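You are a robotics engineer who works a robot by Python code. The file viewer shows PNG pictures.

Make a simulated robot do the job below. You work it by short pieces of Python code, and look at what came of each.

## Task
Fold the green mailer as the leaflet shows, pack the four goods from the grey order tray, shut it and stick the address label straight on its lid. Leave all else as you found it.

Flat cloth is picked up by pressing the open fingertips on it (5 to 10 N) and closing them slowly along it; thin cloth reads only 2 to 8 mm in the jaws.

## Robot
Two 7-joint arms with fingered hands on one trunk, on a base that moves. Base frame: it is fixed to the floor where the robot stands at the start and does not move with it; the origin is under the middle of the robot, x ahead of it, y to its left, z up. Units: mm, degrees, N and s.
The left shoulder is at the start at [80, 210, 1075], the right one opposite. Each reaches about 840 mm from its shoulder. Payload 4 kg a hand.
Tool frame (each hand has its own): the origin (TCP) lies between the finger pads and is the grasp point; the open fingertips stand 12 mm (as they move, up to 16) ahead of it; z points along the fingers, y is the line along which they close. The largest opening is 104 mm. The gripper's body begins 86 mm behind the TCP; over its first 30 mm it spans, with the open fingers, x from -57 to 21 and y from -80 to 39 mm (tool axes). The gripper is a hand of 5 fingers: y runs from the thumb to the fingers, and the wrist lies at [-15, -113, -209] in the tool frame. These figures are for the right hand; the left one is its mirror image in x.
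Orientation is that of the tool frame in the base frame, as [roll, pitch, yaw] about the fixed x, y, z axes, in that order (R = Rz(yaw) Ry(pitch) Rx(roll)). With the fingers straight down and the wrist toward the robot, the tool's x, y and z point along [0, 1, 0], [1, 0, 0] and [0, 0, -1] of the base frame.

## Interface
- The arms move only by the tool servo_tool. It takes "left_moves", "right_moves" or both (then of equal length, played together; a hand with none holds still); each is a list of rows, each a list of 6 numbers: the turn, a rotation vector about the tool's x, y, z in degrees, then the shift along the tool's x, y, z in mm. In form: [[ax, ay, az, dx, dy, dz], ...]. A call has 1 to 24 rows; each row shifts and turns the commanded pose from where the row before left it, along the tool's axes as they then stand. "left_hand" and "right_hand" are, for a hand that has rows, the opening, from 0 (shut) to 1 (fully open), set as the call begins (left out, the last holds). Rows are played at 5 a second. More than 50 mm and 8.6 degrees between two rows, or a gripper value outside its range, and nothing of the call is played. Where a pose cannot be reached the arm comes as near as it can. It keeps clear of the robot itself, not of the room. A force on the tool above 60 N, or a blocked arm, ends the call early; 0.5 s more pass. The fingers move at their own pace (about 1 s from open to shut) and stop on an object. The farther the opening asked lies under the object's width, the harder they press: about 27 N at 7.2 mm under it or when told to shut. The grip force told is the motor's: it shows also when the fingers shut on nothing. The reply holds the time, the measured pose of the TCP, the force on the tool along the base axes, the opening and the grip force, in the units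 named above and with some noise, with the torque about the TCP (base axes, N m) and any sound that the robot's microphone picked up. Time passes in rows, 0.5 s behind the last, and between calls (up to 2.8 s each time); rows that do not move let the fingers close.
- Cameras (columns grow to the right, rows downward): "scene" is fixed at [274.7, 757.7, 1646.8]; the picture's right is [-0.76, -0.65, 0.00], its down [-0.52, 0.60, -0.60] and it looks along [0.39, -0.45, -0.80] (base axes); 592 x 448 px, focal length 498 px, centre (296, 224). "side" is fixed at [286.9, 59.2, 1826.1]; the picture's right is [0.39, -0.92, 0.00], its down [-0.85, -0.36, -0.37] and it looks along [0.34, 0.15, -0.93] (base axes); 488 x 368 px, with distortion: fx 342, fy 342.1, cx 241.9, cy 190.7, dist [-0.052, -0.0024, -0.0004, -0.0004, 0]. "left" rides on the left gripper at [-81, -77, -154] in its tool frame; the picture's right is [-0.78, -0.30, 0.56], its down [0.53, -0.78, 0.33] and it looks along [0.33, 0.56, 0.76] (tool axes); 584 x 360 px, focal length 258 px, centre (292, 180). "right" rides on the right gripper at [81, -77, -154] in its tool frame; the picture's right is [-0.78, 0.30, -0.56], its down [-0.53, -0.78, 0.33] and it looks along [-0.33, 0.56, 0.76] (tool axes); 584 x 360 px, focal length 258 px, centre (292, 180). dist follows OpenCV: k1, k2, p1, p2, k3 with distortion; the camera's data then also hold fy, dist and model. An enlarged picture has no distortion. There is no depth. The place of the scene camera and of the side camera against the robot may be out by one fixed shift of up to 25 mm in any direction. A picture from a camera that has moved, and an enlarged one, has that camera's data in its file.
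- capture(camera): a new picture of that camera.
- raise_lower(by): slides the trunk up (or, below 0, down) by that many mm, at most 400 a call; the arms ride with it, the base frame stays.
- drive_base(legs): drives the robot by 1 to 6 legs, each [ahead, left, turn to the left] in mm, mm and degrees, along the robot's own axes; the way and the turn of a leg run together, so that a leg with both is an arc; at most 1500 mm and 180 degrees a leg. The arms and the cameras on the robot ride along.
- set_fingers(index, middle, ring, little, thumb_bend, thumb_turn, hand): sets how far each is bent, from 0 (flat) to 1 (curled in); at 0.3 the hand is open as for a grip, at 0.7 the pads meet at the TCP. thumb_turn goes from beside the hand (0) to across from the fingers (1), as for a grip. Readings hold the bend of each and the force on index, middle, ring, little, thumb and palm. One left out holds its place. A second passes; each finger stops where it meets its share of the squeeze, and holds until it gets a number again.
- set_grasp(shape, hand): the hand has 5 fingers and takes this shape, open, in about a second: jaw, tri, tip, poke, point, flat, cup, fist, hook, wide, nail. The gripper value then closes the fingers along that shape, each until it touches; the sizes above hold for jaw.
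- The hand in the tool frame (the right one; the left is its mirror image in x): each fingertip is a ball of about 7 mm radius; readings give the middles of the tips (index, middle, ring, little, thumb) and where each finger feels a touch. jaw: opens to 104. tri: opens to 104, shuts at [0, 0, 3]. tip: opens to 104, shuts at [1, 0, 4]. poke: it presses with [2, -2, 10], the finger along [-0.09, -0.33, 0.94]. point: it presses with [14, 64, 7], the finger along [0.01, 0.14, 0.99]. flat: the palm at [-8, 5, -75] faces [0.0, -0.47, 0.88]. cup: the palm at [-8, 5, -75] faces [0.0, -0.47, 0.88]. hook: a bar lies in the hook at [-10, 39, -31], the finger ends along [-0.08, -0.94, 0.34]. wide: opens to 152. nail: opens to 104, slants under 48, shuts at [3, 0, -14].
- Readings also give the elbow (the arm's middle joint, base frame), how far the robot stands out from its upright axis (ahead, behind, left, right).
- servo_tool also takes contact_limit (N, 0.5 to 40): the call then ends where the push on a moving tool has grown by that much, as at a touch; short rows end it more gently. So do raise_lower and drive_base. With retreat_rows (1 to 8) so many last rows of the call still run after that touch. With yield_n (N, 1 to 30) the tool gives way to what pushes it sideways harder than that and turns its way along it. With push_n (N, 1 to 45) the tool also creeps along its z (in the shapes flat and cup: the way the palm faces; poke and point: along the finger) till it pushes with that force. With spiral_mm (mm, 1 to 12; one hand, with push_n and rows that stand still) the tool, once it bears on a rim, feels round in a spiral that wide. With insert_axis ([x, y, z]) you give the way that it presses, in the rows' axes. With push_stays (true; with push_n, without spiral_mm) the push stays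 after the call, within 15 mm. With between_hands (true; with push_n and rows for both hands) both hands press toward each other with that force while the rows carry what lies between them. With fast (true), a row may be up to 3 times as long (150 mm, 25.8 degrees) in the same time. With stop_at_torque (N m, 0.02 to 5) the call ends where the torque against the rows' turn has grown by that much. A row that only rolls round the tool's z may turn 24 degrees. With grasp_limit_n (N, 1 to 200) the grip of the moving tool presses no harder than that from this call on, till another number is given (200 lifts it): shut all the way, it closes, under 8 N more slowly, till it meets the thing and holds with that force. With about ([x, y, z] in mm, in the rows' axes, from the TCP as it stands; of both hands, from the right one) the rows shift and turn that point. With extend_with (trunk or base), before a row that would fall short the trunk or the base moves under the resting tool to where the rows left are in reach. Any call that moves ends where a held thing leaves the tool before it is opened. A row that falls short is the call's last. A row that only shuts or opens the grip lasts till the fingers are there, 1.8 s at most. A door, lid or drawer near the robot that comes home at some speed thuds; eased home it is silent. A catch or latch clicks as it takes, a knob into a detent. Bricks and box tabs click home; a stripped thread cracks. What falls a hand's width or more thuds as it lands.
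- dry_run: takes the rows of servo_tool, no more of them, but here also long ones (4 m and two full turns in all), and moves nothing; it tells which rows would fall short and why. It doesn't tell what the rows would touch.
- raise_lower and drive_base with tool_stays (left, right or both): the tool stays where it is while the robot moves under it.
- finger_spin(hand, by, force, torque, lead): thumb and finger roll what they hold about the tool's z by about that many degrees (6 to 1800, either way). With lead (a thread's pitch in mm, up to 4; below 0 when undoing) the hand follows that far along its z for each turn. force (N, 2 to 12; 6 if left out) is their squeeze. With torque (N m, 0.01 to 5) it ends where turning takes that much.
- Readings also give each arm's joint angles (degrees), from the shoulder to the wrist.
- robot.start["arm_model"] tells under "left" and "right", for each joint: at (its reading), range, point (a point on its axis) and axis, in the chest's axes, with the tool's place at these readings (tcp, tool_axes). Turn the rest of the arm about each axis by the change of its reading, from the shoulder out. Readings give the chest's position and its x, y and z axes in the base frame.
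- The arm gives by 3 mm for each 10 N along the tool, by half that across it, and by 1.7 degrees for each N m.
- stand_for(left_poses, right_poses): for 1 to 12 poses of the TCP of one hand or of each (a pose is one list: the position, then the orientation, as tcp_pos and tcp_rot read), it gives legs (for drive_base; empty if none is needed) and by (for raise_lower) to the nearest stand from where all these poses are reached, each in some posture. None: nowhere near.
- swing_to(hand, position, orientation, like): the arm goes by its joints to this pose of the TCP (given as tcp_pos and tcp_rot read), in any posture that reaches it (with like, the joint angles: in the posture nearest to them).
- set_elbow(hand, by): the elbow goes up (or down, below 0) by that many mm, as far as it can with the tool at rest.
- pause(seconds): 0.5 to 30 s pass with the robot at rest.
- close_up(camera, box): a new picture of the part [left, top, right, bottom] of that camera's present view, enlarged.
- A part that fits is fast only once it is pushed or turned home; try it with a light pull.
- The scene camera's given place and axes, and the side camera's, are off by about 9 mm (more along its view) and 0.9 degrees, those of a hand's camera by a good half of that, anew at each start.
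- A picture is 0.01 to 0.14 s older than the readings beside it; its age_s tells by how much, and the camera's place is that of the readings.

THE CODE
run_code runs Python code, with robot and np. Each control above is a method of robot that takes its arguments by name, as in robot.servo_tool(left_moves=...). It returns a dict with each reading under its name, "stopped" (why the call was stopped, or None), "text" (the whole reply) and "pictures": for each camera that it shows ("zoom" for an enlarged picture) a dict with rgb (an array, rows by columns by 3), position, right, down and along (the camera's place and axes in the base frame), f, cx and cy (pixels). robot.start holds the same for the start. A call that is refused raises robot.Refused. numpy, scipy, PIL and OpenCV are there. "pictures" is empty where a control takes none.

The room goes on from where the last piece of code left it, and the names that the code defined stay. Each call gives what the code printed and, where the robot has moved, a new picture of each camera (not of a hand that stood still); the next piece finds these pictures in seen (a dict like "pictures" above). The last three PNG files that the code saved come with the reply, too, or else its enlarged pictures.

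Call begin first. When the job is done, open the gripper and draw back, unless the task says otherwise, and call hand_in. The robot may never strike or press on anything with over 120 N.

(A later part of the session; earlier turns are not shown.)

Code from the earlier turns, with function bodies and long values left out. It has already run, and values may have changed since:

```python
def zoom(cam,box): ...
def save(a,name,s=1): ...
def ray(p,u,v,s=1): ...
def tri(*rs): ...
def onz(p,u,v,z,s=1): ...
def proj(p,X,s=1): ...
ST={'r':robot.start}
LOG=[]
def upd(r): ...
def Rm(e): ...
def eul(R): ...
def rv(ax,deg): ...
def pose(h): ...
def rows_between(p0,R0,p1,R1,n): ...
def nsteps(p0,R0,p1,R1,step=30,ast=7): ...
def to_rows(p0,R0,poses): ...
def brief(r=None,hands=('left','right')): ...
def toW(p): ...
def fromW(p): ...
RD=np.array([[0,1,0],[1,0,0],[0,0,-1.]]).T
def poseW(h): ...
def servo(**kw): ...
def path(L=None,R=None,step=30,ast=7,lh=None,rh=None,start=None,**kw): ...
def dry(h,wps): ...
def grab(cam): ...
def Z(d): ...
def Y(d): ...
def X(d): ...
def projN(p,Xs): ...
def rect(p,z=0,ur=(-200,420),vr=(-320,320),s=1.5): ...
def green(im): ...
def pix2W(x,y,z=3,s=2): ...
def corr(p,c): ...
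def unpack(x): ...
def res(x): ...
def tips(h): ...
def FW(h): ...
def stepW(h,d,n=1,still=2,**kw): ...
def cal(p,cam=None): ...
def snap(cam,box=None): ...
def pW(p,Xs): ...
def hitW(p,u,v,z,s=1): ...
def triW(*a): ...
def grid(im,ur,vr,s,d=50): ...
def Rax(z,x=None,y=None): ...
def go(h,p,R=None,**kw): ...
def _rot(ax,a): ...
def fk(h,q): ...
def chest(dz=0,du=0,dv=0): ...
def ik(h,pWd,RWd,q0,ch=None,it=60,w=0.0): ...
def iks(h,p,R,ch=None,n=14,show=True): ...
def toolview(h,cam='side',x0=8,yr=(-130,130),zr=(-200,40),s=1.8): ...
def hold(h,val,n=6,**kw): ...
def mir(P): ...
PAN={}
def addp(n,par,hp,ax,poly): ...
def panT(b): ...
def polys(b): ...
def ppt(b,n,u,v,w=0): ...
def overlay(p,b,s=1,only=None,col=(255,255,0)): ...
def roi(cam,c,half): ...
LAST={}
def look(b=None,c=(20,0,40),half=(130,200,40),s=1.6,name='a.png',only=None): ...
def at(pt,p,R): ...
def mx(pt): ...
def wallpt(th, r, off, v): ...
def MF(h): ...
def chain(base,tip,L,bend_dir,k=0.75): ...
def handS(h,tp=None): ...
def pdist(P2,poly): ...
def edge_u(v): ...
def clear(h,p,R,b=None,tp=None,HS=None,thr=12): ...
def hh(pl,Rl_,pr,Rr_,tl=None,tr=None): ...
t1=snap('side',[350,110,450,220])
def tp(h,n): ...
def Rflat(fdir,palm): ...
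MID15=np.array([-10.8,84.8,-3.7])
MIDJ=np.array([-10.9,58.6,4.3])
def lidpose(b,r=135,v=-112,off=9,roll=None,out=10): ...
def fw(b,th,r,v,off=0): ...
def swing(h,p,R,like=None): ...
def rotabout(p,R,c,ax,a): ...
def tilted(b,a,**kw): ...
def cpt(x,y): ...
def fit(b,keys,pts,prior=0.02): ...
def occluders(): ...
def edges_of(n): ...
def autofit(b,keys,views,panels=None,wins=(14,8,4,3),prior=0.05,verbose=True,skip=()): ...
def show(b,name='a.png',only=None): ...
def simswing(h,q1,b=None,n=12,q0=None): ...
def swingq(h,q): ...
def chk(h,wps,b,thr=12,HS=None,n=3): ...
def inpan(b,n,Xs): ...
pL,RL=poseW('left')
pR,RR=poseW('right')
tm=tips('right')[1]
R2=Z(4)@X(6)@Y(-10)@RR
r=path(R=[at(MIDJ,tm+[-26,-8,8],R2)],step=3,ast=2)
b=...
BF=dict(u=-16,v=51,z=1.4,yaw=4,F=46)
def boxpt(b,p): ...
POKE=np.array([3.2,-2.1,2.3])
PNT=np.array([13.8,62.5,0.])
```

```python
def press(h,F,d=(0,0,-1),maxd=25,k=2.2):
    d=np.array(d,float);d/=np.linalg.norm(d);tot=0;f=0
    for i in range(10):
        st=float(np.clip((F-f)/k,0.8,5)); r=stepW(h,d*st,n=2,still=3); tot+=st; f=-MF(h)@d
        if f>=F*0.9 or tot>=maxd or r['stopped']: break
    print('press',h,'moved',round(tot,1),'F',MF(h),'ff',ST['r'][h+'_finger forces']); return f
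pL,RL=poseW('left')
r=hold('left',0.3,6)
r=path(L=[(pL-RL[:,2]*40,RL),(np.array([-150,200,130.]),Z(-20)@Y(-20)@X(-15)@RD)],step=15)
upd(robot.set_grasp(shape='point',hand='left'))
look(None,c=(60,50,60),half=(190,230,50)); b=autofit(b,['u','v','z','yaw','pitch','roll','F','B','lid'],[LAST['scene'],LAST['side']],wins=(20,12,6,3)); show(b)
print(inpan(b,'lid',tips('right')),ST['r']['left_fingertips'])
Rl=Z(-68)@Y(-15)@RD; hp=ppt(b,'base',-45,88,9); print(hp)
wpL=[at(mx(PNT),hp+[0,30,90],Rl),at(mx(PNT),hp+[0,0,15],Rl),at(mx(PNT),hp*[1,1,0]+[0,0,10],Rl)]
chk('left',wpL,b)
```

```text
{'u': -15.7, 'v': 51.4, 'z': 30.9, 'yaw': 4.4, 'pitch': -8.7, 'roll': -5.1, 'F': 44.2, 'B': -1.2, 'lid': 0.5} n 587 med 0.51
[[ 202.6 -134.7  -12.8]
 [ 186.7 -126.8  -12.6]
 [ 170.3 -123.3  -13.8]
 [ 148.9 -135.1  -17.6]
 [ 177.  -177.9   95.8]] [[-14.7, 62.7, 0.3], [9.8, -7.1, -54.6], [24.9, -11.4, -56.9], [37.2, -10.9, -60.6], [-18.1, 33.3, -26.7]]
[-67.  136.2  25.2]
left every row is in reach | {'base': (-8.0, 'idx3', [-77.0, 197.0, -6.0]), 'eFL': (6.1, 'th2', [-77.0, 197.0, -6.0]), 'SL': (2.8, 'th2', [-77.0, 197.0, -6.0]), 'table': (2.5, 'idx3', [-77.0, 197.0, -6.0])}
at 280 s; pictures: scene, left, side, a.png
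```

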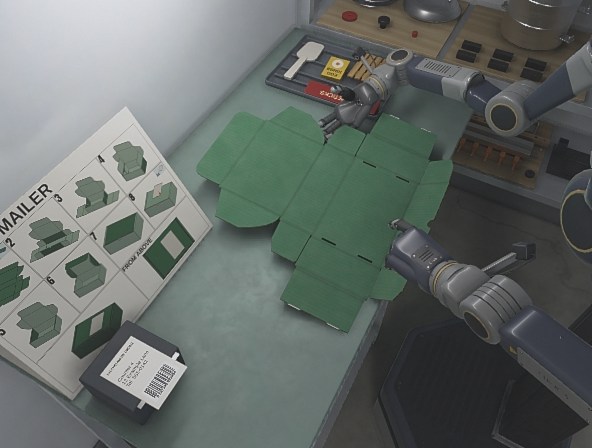

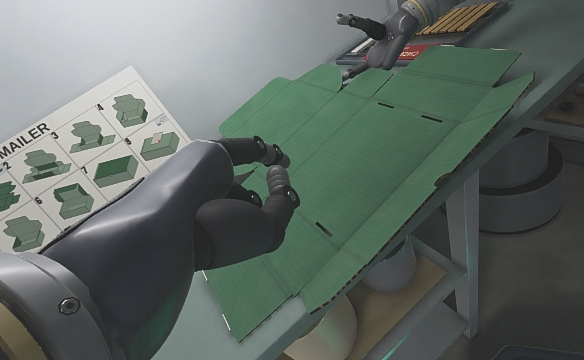

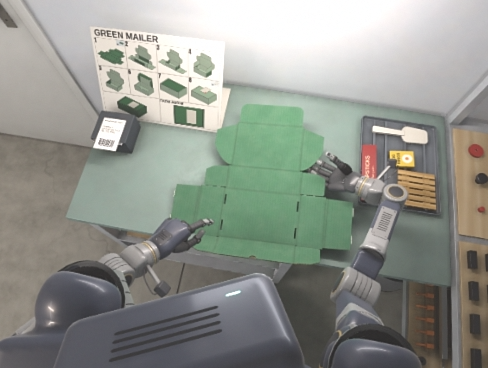

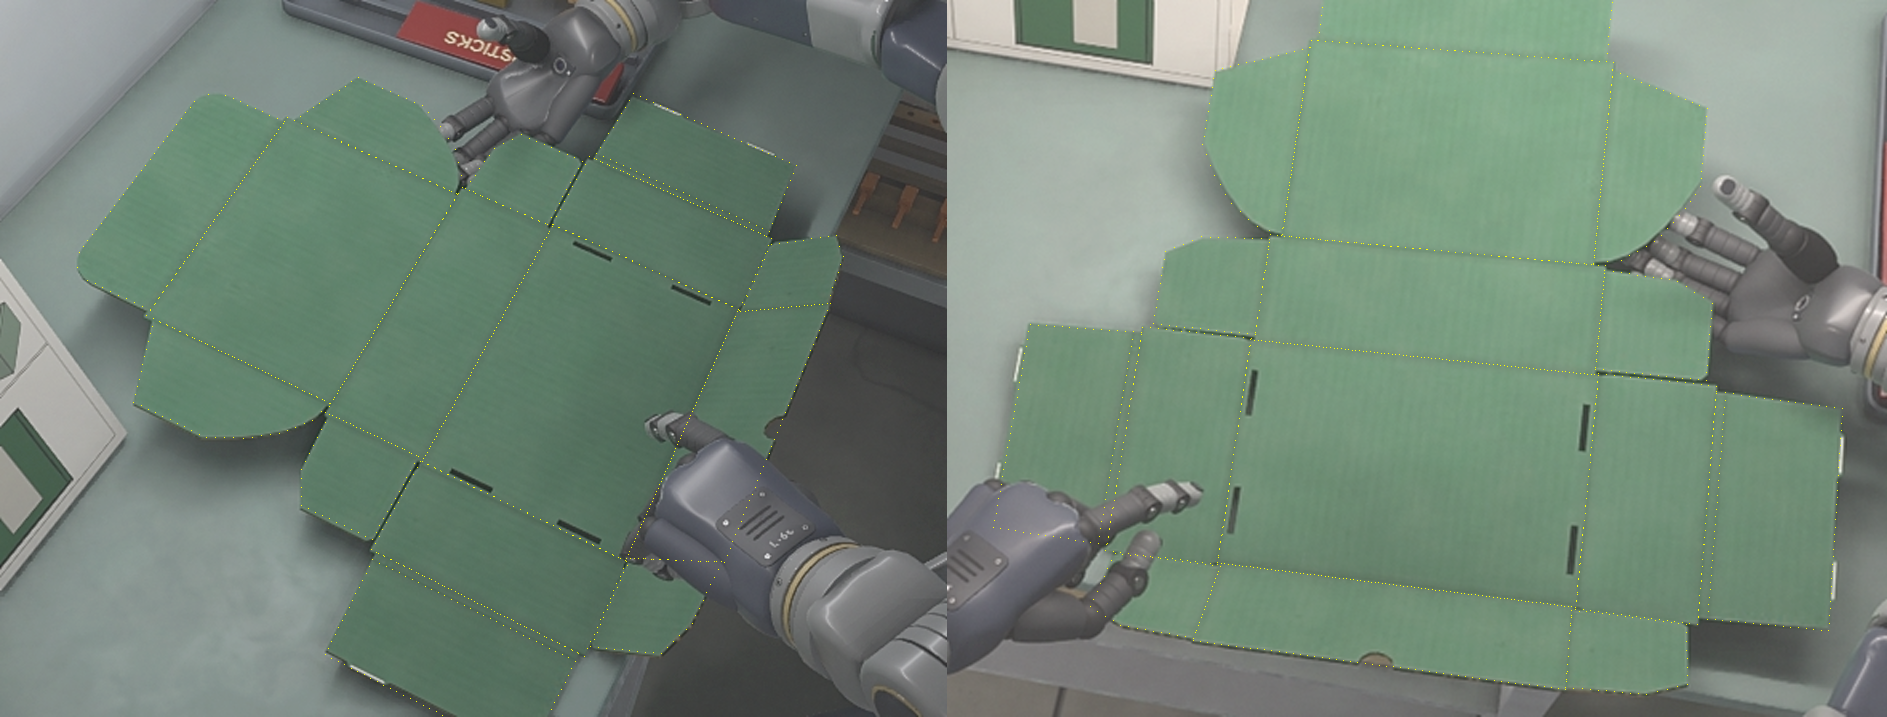

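```python
Rl=Z(-68)@Y(-8)@RD; hp=ppt(b,'base',-35,45,9)
wpL=[at(mx(PNT),hp+[0,30,90],Rl),at(mx(PNT),hp+[0,0,12],Rl)]
path(L=wpL); r=path(L=[at(mx(PNT),hp*[1,1,0]+[0,0,12],Rl)],step=3,contact_limit=14); press('left',16); print(tips('left')[0]); brief()
look(None,c=(60,50,60),half=(190,230,50)); b=autofit(dict(b,z=1.4,pitch=0,roll=0,B=25,lid=5,DR=5),['u','v','z','yaw','pitch','roll','F','B','lid','DR'],[LAST['scene'],LAST['side']],wins=(20,12,6,3)); show(b)
print(inpan(b,'lid',tips('right')))
```

```text
press left moved 12.2 F [-0.4  2.1 15.7] ff [15.1, 0.0, 0.1, 0.0, 0.0, 0.0]
[-56.1  89.7  11.3]
L W [-66.8 152.6   0.3] rot [169.7   0.1  32.8] F [ 0.1  0.5 14.6] w 96.0 ff [15.1, 0.0, 0.1, 0.0, 0.0, 0.0] j [-92, -36, 64, 98, 71, -49, -56]
R W [171.8 -88.1 110.4] rot [-67.8  -9.1  -8.9] F [ 1.1 -0.  -4.4] w 93.5 ff [0.1, 0.1, 1.7, 1.9, 0.0, 0.0] j [19, 36, 0, 39, 77, -84, 67]
{'u': -13.6, 'v': 50.6, 'z': 17.9, 'yaw': 4.4, 'pitch': -9.7, 'roll': 0.6, 'F': 43.9, 'B': 7.8, 'lid': 3.1, 'DR': 5.1} n 515 med 0.54
[[ 201.  -135.4   -9.9]
 [ 186.2 -127.9   -8.7]
 [ 169.  -124.4   -7.6]
 [ 149.3 -135.5   -0. ]
 [ 200.4 -166.8  103. ]]
at 294 s; pictures: scene, left, side, a.png
```

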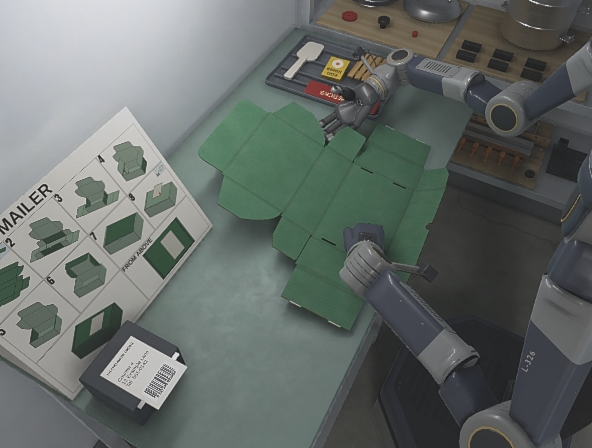

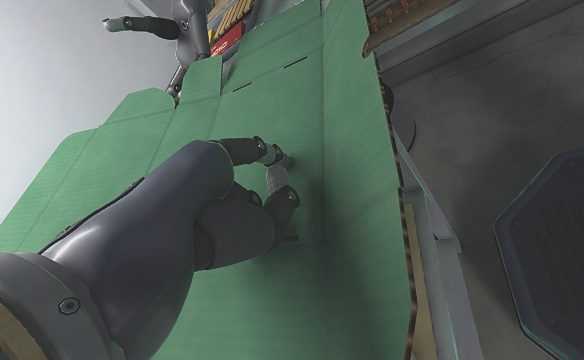

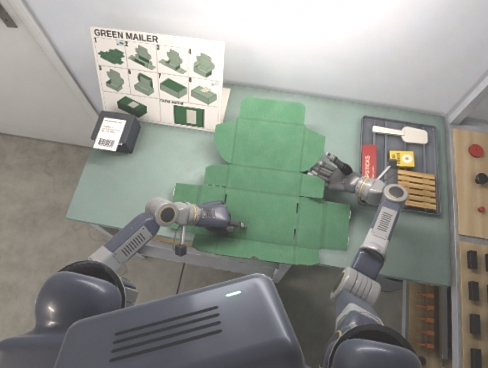

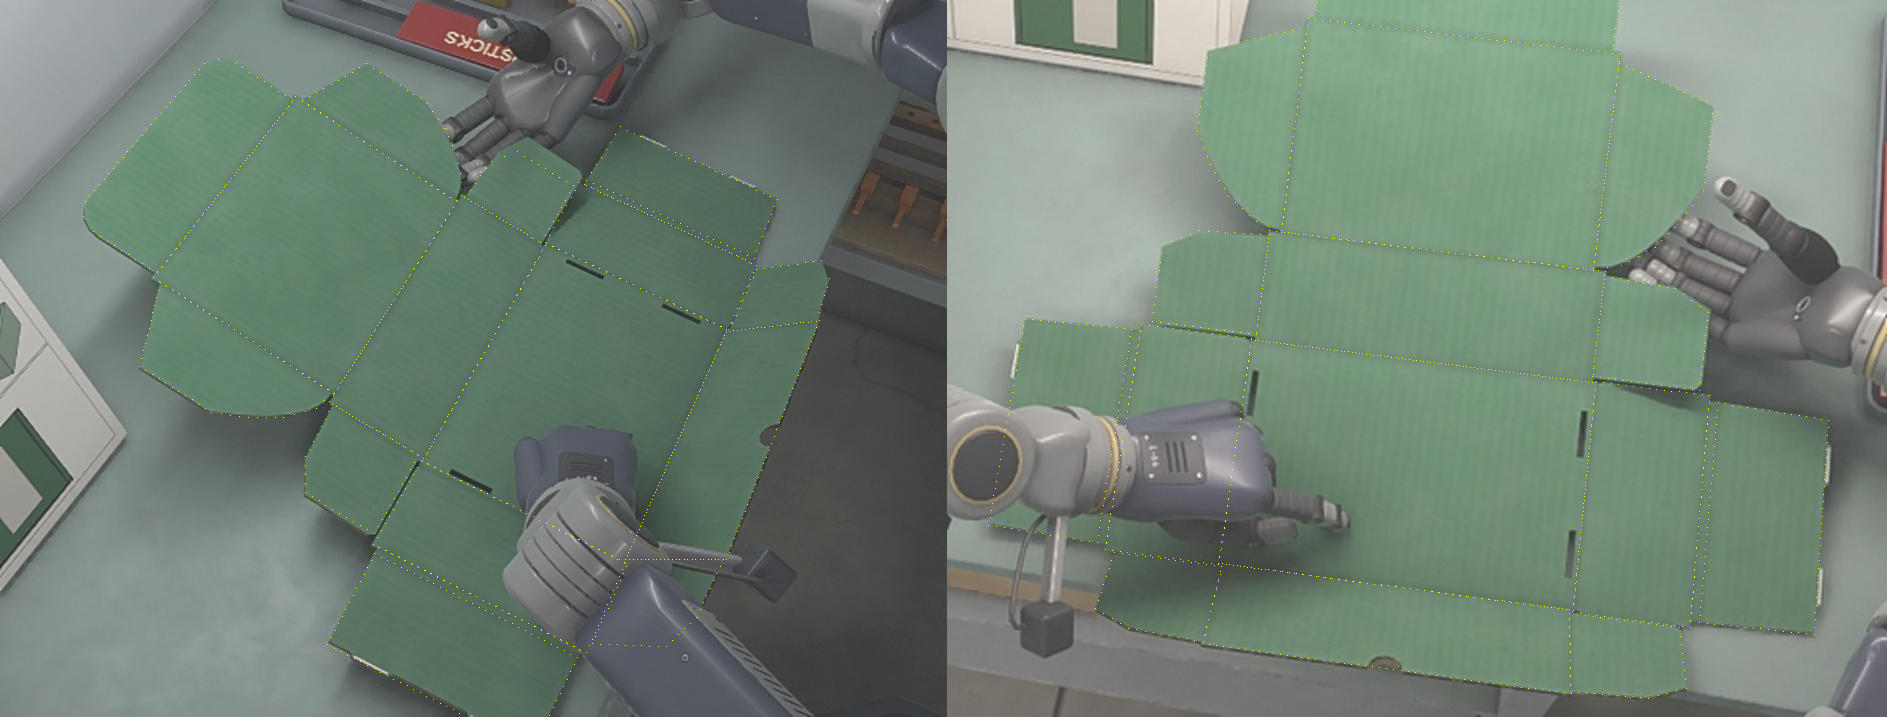

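```python
pR,RR=poseW('right'); tm=tips('right')[1]
R3=Z(-6)@X(-3)@RR
wp=[at(MIDJ,tm+[0,0,-20],RR),at(MIDJ,tm+[42,8,-22],R3)]
chk('right',wp,dict(b,pitch=-3,z=5,B=4))
r=path(R=wp,step=4,ast=2); brief(r)
press('left',20)
look(None,c=(60,50,60),half=(190,230,50)); b=autofit(dict(b,z=5,pitch=-2,roll=0,B=10,lid=2,DR=2),['u','v','z','yaw','pitch','roll','F','B','lid','DR'],[LAST['scene'],LAST['side']],wins=(20,12,6,3)); show(b)
print(inpan(b,'lid',tips('right'))); brief()
```

```text
right every row is in reach | {'eBR': (-3.3, 'rng1', [172.0, -88.0, 90.0]), 'DR': (-9.2, 'rng2', [185.0, -85.0, 90.0]), 'table': (4.8, 'mid1', [172.0, -88.0, 90.0]), 'lid': (2.8, 'rng3', [212.0, -77.0, 89.0])}
L W [-64.1 154.   -1.9] rot [170.5   0.   33.4] F [ 3.6  1.7 10.3] w 96.0 ff [10.3, 0.0, 0.0, 0.0, 0.1, 0.1] j [-93, -36, 64, 98, 70, -49, -55]
R W [211.1 -78.1  89.7] rot [-70.5  -9.5 -14.6] F [-0.4 -1.1 -2.2] w 93.6 ff [0.2, 0.7, 0.6, 1.3, 0.0, 0.1] j [15, 39, 1, 33, 76, -73, 65]
press left moved 8.4 F [ 0.9  4.4 18.2] ff [18.2, 0.0, 0.1, 0.0, 0.0, 0.0]
{'u': -5.9, 'v': 57.6, 'z': 3.8, 'yaw': 8.9, 'pitch': -0.8, 'roll': 0.1, 'F': 42.9, 'B': 13.6, 'lid': 1.8, 'DR': 9.0} n 480 med 0.5
[[ 221.9 -157.6   -4.8]
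 [ 208.3 -147.2   -4.9]
 [ 192.5 -140.3   -5.7]
 [ 171.4 -149.1    4.9]
 [ 209.7 -177.2  110.1]]
L W [-64.3 154.3  -6.8] rot [169.3   0.1  33.2] F [-0.2  4.5 18.9] w 0.0 ff [18.2, 0.0, 0.1, 0.0, 0.0, 0.0] j [-91, -34, 64, 97, 71, -50, -59]
R W [211.1 -78.3  89.6] rot [-70.5  -9.8 -14.6] F [ 0.7 -1.2 -2.2] w 93.9 ff [0.1, 0.3, 1.4, 1.6, 0.1, 0.0] j [15, 39, 1, 32, 76, -73, 65]
at 304 s; pictures: scene, right, left, side, a.png
```

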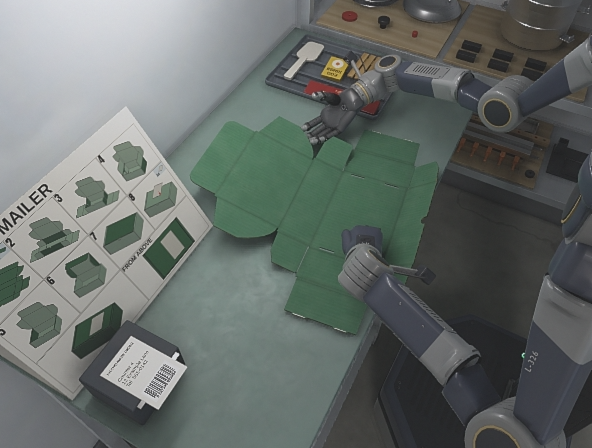

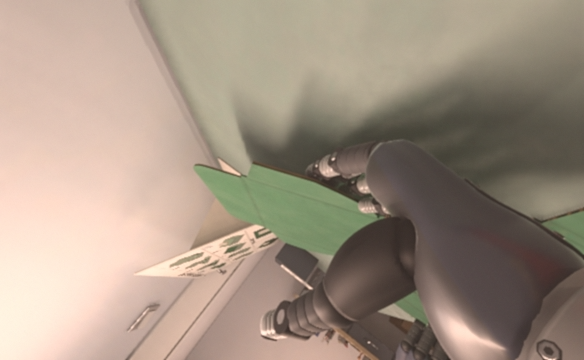

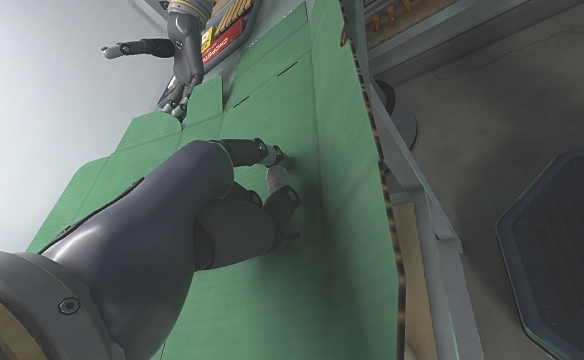

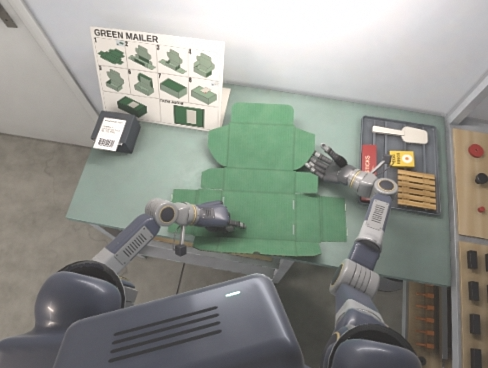

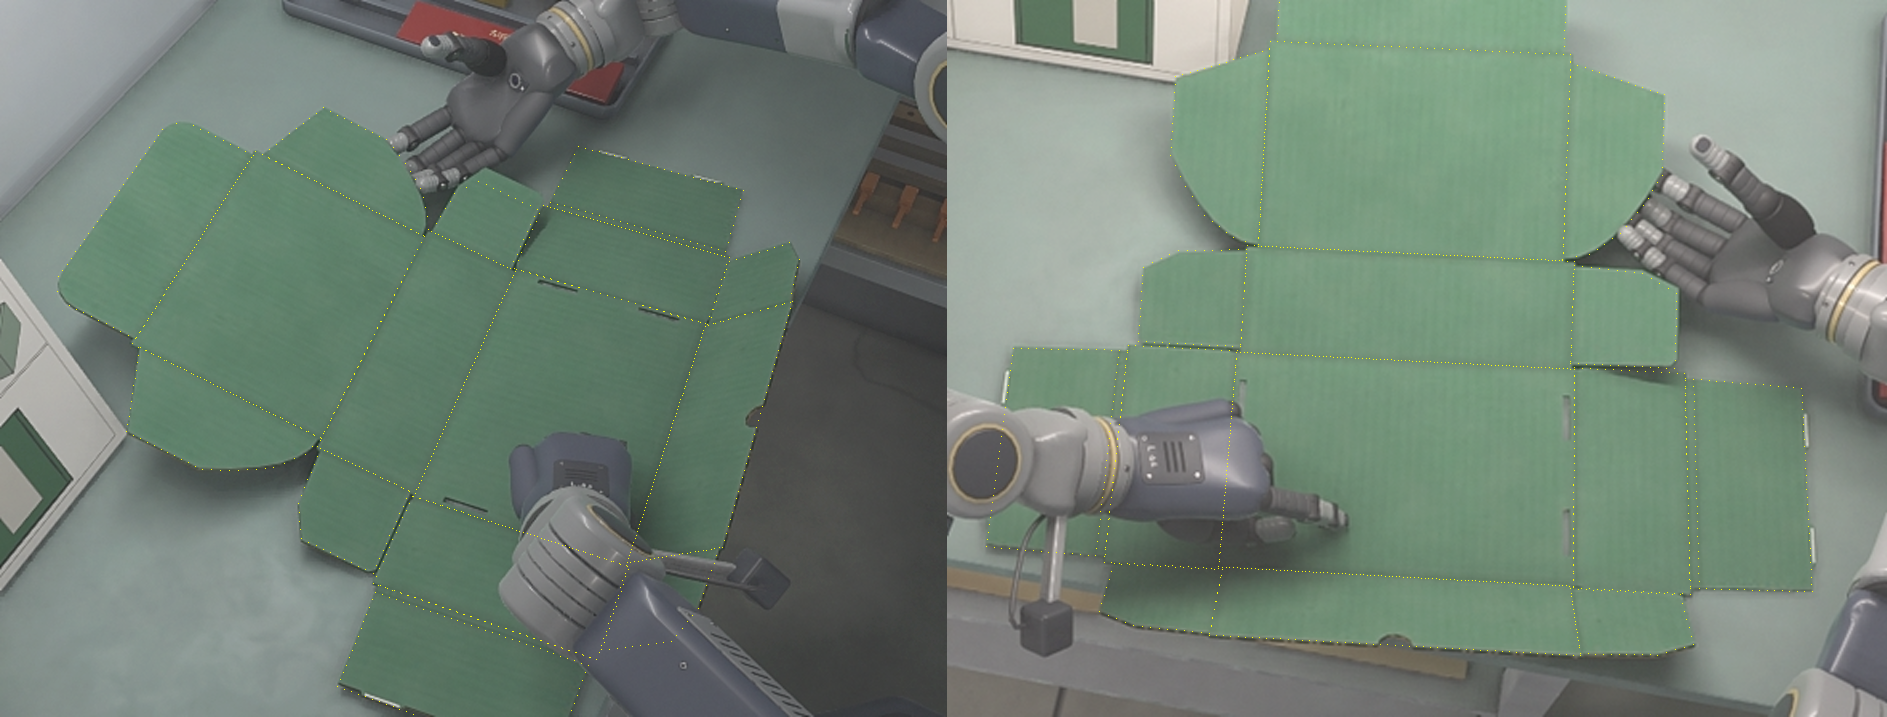

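```python
b=dict(b,z=1.4,pitch=0,roll=0)
def hinge(b,n):
    R,t=panT(b)[n]; return R@PAN[n]['hp']+t,R@PAN[n]['ax']
c,ax=hinge(b,'B'); pR,RR=poseW('right'); tm=tips('right')[1]
vb=Z(b['yaw'])@np.array([0,1,0.])
wp=[]
for a,extra,dv in[(6,8,2),(14,12,5),(28,14,9),(42,14,12)]:
    Q=rv(ax,a); wp.append(at(MIDJ,c+Q@(tm-c)+vb*dv,rv(ax,a+extra)@RR))
print(dry('right',wp).split('\n')[0])
for w_ in wp:
    r=path(R=[w_],step=5,ast=3); upd(robot.pause(seconds=0.5)); print(tips('right')[1],MF('right'),ST['r']['right_finger forces'],MF('left'))
look(None,c=(60,50,80),half=(190,230,80)); b=autofit(dict(b,B=52,lid=4,DR=10),['u','v','yaw','pitch','F','B','lid','DR','eBR'],[LAST['scene'],LAST['side']],wins=(20,12,6,3)); show(b)
print(inpan(b,'lid',tips('right'))); brief()
```

```text
every row is in reach
[214.1 -54.9  48.8] [ 1.4 -1.9 -1.9] [1.5, 0.3, 0.1, 1.2, 0.0, 0.0] [ 0.8  3.9 17.9]
[208.3 -53.5  62.1] [ 1.6 -1.2 -2.4] [0.7, 1.5, 0.4, 0.3, 0.0, 0.1] [ 0.9  3.  17.7]
[190.5 -53.4  89.6] [ 1.3 -2.  -2.2] [0.1, 3.1, 0.0, 0.4, 0.1, 0.0] [ 0.1  3.3 18. ]
extra {'the right wrist leant on something, up to 22 N': ''}
[163.2 -54.1 117.3] [ 1.6 -1.6 -2.8] [0.0, 2.3, 0.3, 0.4, 0.1, 0.0] [ 1.4  2.6 16.9]
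{'u': -5.4, 'v': 56.9, 'yaw': 8.9, 'pitch': -1.7, 'F': 42.6, 'B': 50.4, 'lid': 3.7, 'DR': 28.3, 'eBR': 13.4} n 607 med 0.69
[[ 225.  -146.3   10.5]
 [ 211.4 -135.8    8.1]
 [ 196.6 -129.5    3.3]
 [ 174.8 -137.7   -1.9]
 [ 180.4 -165.8  119.3]]
L W [-64.9 153.9  -6.7] rot [169.2   0.1  33.2] F [ 1.6  0.8 16.8] w 95.8 ff [16.5, 0.0, 0.1, 0.0, 0.0, 0.0] j [-91, -34, 64, 97, 70, -50, -59]
R W [114.4 -82.4 139. ] rot [-23.4 -50.8 -40.7] F [ 1.8 -1.1 -2.4] w 93.8 ff [0.0, 2.3, 0.3, 0.4, 0.1, 0.0] j [15, 34, 12, 21, 101, -94, 0]
at 316 s; pictures: scene, right, left, side, a.png
```

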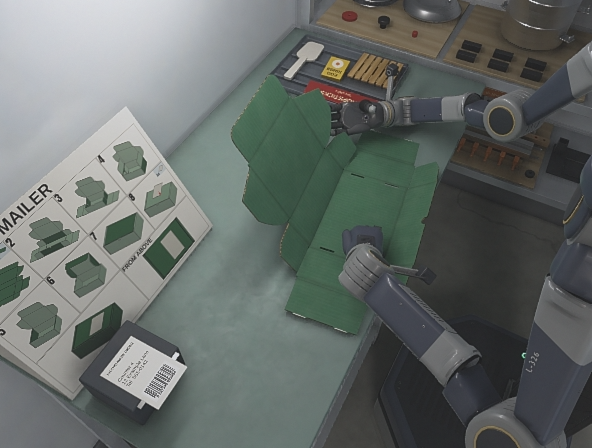

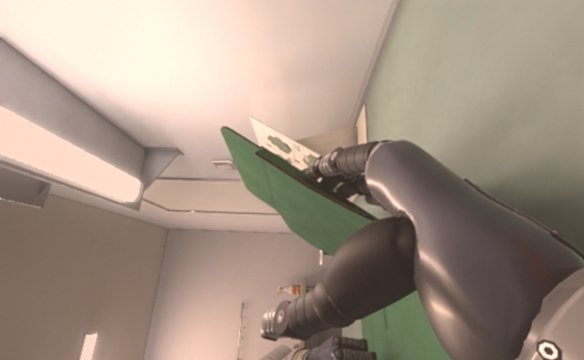

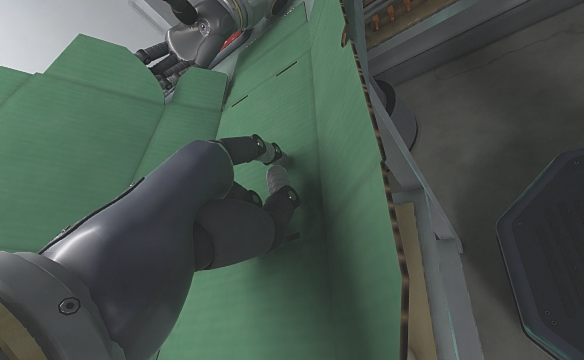

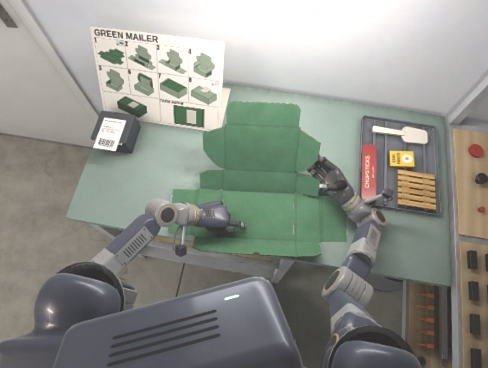

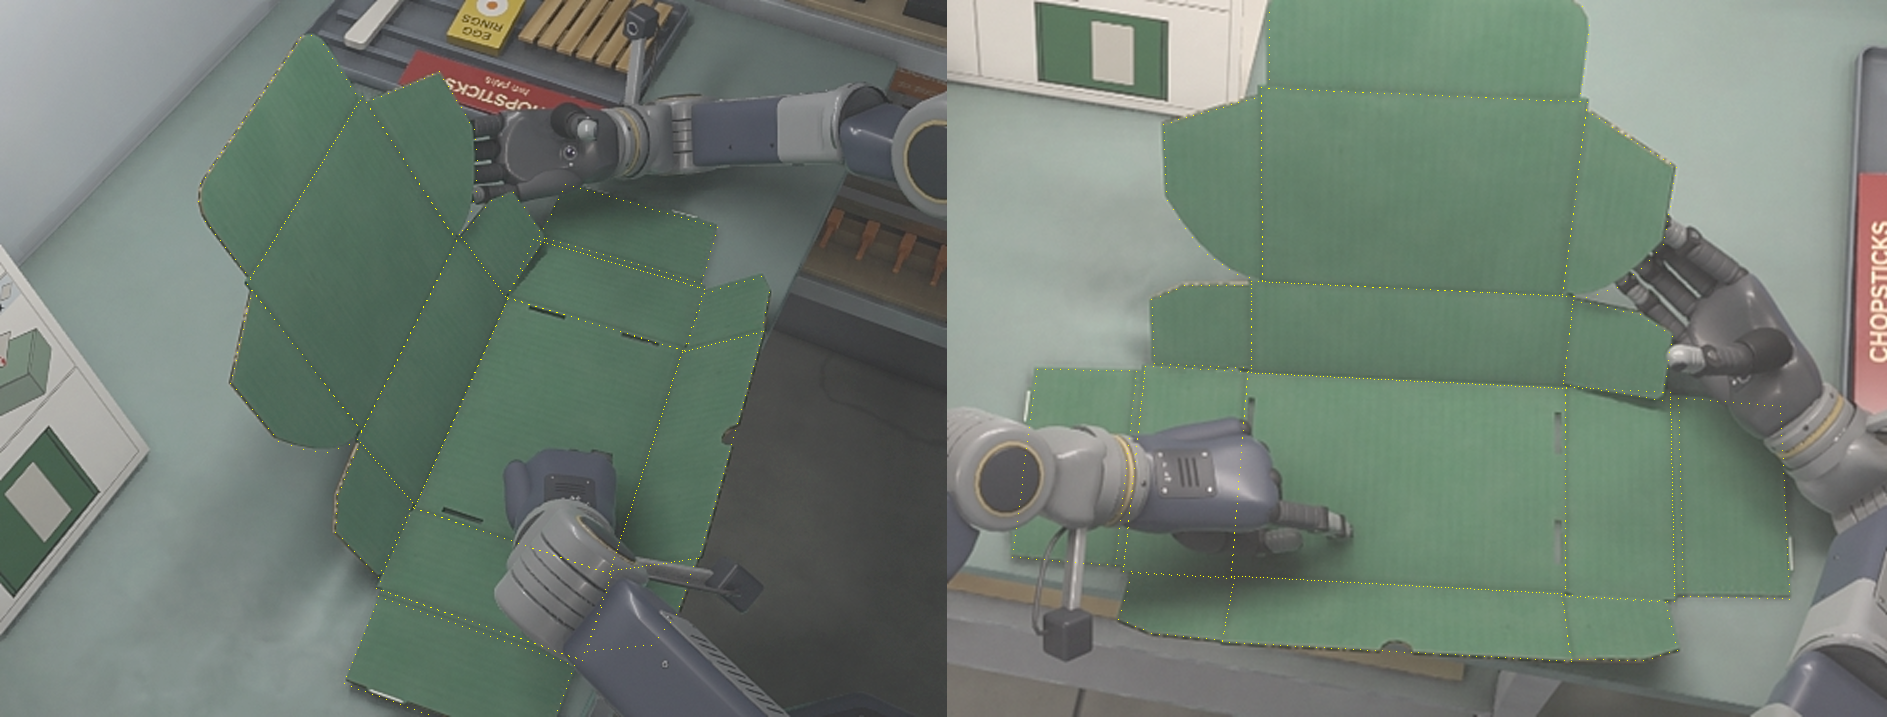

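```python
print(LOG[-1][-400:])
pR,RR=poseW('right'); print('wrist',pR+RR@[-15,-113,-209],clear('right',pR,RR,b,thr=20),toW(ST['r']['right_elbow']))
tm=tips('right')[1]
def Rhook(yaw,down,roll):  # tool z along +v turned by yaw toward +u, pitched down; roll 90 = thumb side up
    return Z(-yaw)@X(-down)@Y(-roll)@Rax((0,1,0),y=(0,0,-1))
for yaw,down,roll in[(10,15,60),(0,15,60),(0,20,70)]:
    p,R=at(MIDJ,tm,Z(8.9)@Rhook(yaw,down,roll)); print(yaw,down,roll,p+R@[-15,-113,-209],clear('right',p,R,b,thr=20),ik('right',p,R,ST['r']['right_joint angles'],w=0.2)[:3])
```

```text
ght_elbow: [443.3, -134.0, 970.7]
right joints allow a turn about the tool's z of: [50.0, -20.0]
the right wrist leant on something, up to 22 N
trunk travel left (down, up): [-604.0, 236.0]
robot x, y, heading: [171.9, 65.9, 11.0]
stands out: [625.0, 270.0, 462.0, 390.0]
chest position: [170.8, 64.7, 1229.0]
chest axes: [[0.9819, 0.1894, 0.0005], [-0.1894, 0.9819, -0.0005], [-0.0006, 0.0004, 1.0]]
wrist [  33.3 -280.3   34.5] {'lid': (14.0, 'rng3'), 'eBR': (1.2, 'lit1'), 'IR': (9.2, 'wrist'), 'DR': (-2.2, 'mid3'), 'table': (-23.5, 'wrist'), 'tray': (-3.7, 'wrist')} [-207.6 -189.7  189.9]
10 15 60 [   9.  -235.9  252. ] {'DR': (-6.5, 'idx2')} (array([ 21.2,  21.3, -11.6,  82.8,  56.8, -73.3,  42.7]), np.float64(0.0007637635442118991), np.float64(41.682158549133746))
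0 15 60 [  42.9 -259.9  252. ] {'lid': (19.6, 'idx3'), 'DR': (-3.4, 'idx3')} (array([ 29.3,  29.4, -22.2,  73.1,  67. , -78.1,  35.1]), np.float64(0.0029733559394870667), np.float64(36.93723232139209))
0 20 70 [  30.6 -258.8  241.8] {'lid': (19.0, 'idx3'), 'DR': (-8.0, 'idx2')} (array([ 27.5,  26.1, -18.3,  75. ,  66. , -76.3,  22.6]), np.float64(0.0018294764921219977), np.float64(38.683738980253096))
at 316 s; pictures: none, as the robot has not moved
```

```python
p,R=at(MIDJ,tm+[3,0,-2],Z(8.9)@Rhook(0,8,58))
chk('right',[(p,R)],b,n=6)
r=path(R=[(p,R)],step=12,ast=3.5); brief(r); print(r['text'][-350:])
look(None,c=(60,50,80),half=(190,230,80)); b=autofit(b,['u','v','yaw','pitch','F','B','lid','DR','eBR'],[LAST['scene'],LAST['side']],wins=(12,6,3)); show(b)
print(inpan(b,'lid',tips('right')))
t3=snap('side',[350,110,450,220]); save(np.hstack([t1['rgb'],t3['rgb']]),'b.png')
```

```text
right every row is in reach | {'eBR': (2.6, 'lit1', [116.0, -79.0, 142.0]), 'DR': (-1.2, 'mid3', [116.0, -79.0, 142.0]), 'table': (7.7, 'wrist', [116.0, -79.0, 142.0]), 'tray': (7.9, 'wrist', [116.0, -79.0, 142.0])}
extra {'the right wrist leant on something, up to 20 N': ''}
L W [-64.8 153.4  -6.5] rot [169.3   0.2  33.2] F [-0.2  2.1 18.1] w 0.2 ff [18.0, 0.0, 0.0, 0.0, 0.1, 0.0] j [-91, -34, 64, 97, 71, -50, -59]
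R W [120.4 -56.6 152.4] rot [-104.   -56.5   31.9] F [ 1.5  0.1 -1.4] w 93.2 ff [0.9, 0.8, 0.1, 0.0, 0.1, 0.0] j [17, 29, -2, 68, 64, -84, 33]
 allow a turn about the tool's z of: [90.0, -80.0]
the right wrist leant on something, up to 20 N
trunk travel left (down, up): [-604.0, 236.0]
robot x, y, heading: [171.9, 66.0, 11.0]
stands out: [627.0, 270.0, 462.0, 384.0]
chest position: [171.3, 63.9, 1230.1]
chest axes: [[0.9818, 0.19, -0.0012], [-0.19, 0.9818, -0.0004], [0.0011, 0.0007, 1.0]]
{'u': -6.1, 'v': 57.0, 'yaw': 8.8, 'pitch': -0.3, 'F': 42.4, 'B': 53.3, 'lid': 3.2, 'DR': 21.8, 'eBR': 7.6} n 629 med 0.67
[[ 226.9 -132.9    0.4]
 [ 207.1 -132.1    0.7]
 [ 191.9 -138.9    1.5]
 [ 180.  -160.5    4.6]
 [ 217.8 -126.6  119.7]]
at 323 s; pictures: scene, right, left, side, a.png, b.png
```

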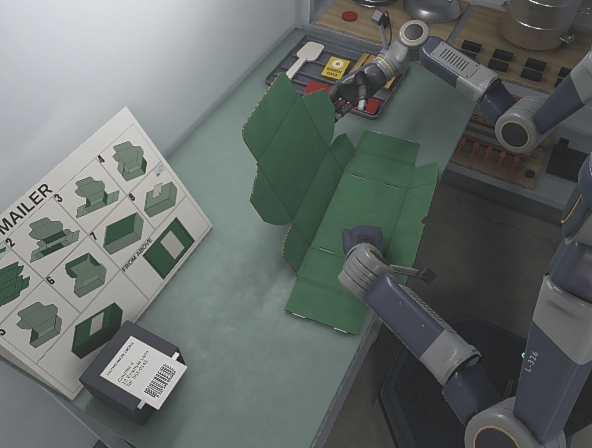

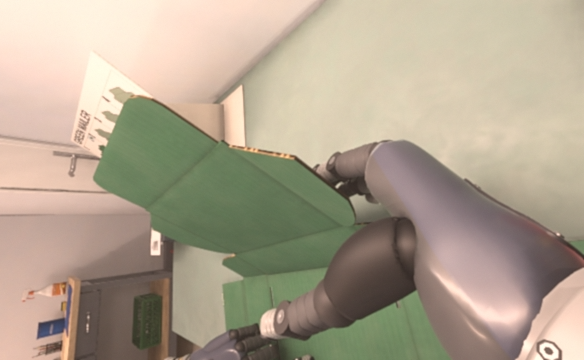

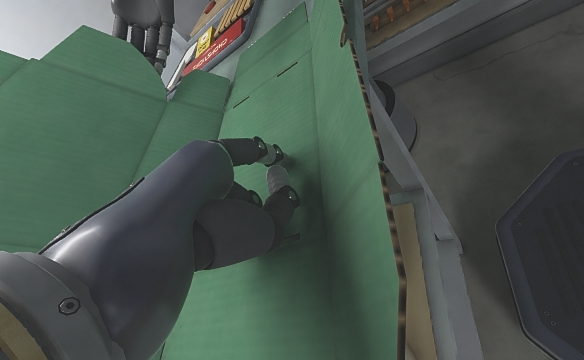

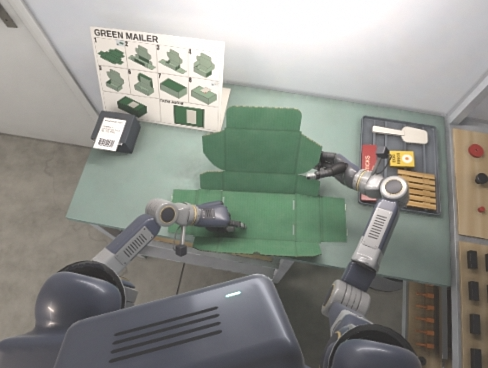

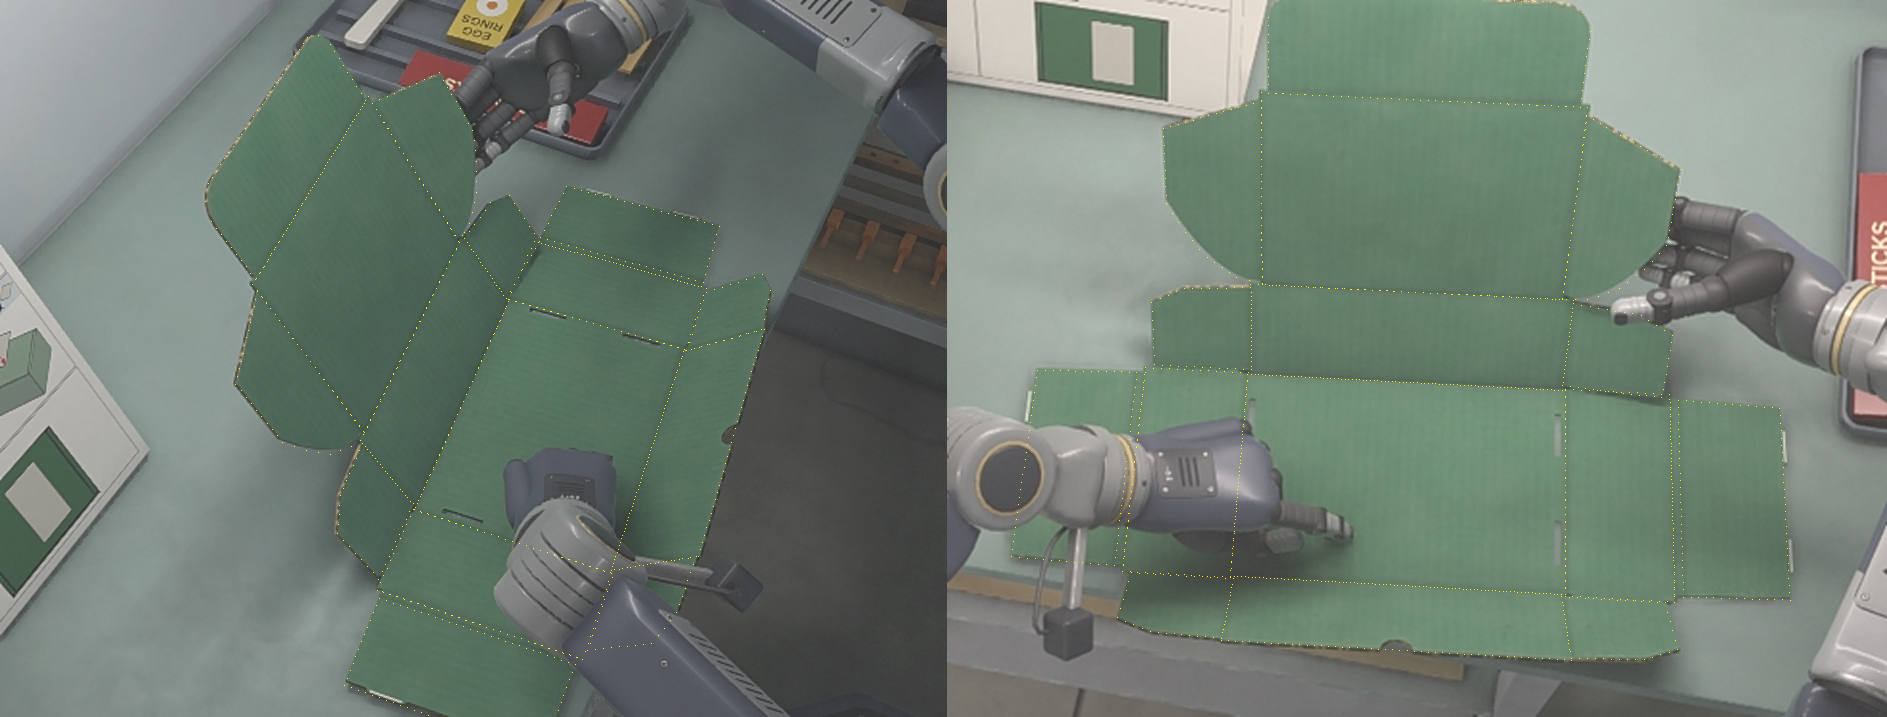

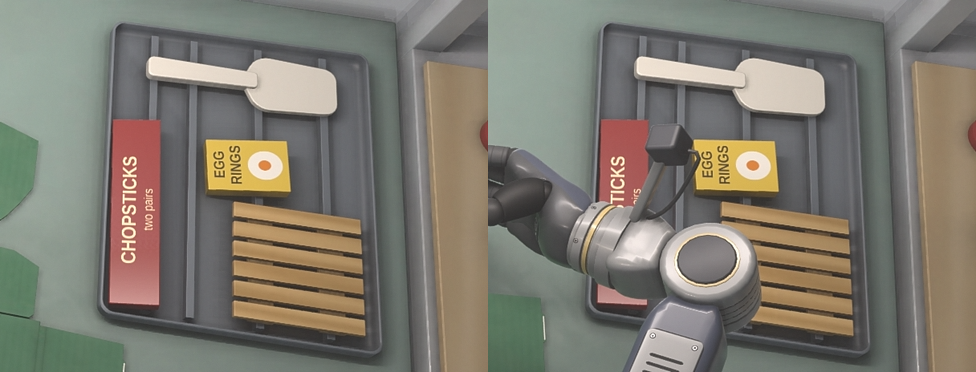

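```python
_path=path
def path(L=None,R=None,unsafe=False,**kw):
    if not unsafe:
        for h,w in(('left',L),('right',R)):
            if w is None: continue
            c=poseW(h);Sx,nm=handS(h);big=np.isin(nm,['wrist','cam','palm'])
            for p,Rr_ in w:
                p=c[0] if p is None else np.array(p,float);Rr_=c[1] if Rr_ is None else Rr_
                for pp,RR_ in rows_between(*c,p,Rr_,nsteps(*c,p,Rr_,25,8)):
                    o=clear(h,pp,RR_,None,HS=(Sx[big],nm[big]),thr=-5)
                    o.update({k:v for k,v in clear(h,pp,RR_,None,HS=(Sx[big],nm[big]),thr=3).items() if v[0]<3})
                    o={k:v for k,v in o.items() if v[0]<3}
                    if o: raise RuntimeError(f'unsafe {h} {o} at {pp}')
                c=(p,Rr_)
    return _path(L=L,R=R,**kw)
pL,RL=poseW('left')
for a in(90,100,110,120): print(a,clear('left',pL,RL,dict(b,B=a,lid=4),thr=20))
def hookpose(b,a,r=133,v=-128,off=0,roll=None):
    bb=dict(b,B=a); pt=ppt(bb,'lid',76+r,v,off); roll=min(a+5,80) if roll is None else roll
    return at(MIDJ,pt,Z(b['yaw'])@Rhook(0,8+max(0,a-70)*0.25,roll))
wp=[hookpose(b,a) for a in(62,72,82,92)]
chk('right',wp,None)
for w_ in wp:
    r=path(R=[w_],step=6,ast=3); upd(robot.pause(seconds=0.5)); print(tips('right')[1],MF('right'),ST['r']['right_finger forces'],MF('left'))
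look(None,c=(40,50,100),half=(170,230,100)); b=autofit(dict(b,B=90),['u','v','yaw','pitch','F','B','lid','DR','eBR'],[LAST['scene'],LAST['side']],wins=(20,12,6,3)); show(b)
print(inpan(b,'lid',tips('right'))); brief()
```

```text
90 {'base': (-4.6, 'idx3'), 'F': (13.9, 'th2'), 'eFL': (18.4, 'th2'), 'SL': (15.1, 'th2'), 'table': (-2.0, 'idx3')}
100 {'base': (-4.6, 'idx3'), 'F': (13.9, 'th2'), 'eFL': (18.4, 'th2'), 'SL': (15.1, 'th2'), 'table': (-2.0, 'idx3')}
110 {'base': (-4.6, 'idx3'), 'F': (13.9, 'th2'), 'eFL': (18.4, 'th2'), 'SL': (15.1, 'th2'), 'table': (-2.0, 'idx3')}
120 {'base': (-4.6, 'idx3'), 'F': (13.9, 'th2'), 'lid': (7.5, 'palm'), 'eFL': (18.4, 'th2'), 'SL': (15.1, 'th2'), 'DL': (2.7, 'palm'), 'table': (-2.0, 'idx3')}
right every row is in reach | {}
[147.2 -49.8 119.7] [ 1.8 -1.4 -0.1] [1.7, 0.1, 0.1, 0.0, 0.1, 0.0] [ 0.7  2.4 17.9]
[127.1 -53.8 130.7] [ 1.1 -0.5 -1.1] [1.5, 0.0, 0.0, 0.0, 0.1, 0.0] [ 0.8  1.4 17.9]
[103.8 -55.8 133.9] [ 1.9 -1.1  0.3] [1.7, 0.0, 0.1, 0.0, 0.0, 0.1] [ 0.6  1.5 17.8]
[ 80.7 -61.1 132.9] [1.1 0.1 0.3] [0.9, 0.0, 0.0, 0.0, 0.1, 0.1] [ 1.   2.  17.6]
{'u': 17.8, 'v': 60.4, 'yaw': 10.3, 'pitch': -4.4, 'F': 16.9, 'B': 98.9, 'lid': -1.0, 'DR': 30.6, 'eBR': 27.8} n 436 med 1.06
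[[ 224.  -125.5    9.1]
 [ 206.4 -130.8    6.7]
 [ 191.5 -138.3   13.6]
 [ 183.8 -161.    20.3]
 [ 260.5 -123.5  112.6]]
L W [-65.5 152.9  -5.9] rot [169.3   0.2  33.1] F [ 1.3  1.7 17.4] w 96.1 ff [17.3, 0.1, 0.1, 0.1, 0.1, 0.0] j [-91, -34, 64, 97, 71, -50, -59]
R W [ 24.8 -68.6 154.1] rot [-143.3  -73.5   72. ] F [1.7 0.1 0.5] w 93.2 ff [0.9, 0.0, 0.0, 0.0, 0.1, 0.1] j [21, 10, 3, 88, 73, -87, 8]
at 334 s; pictures: scene, right, left, side, a.png
```

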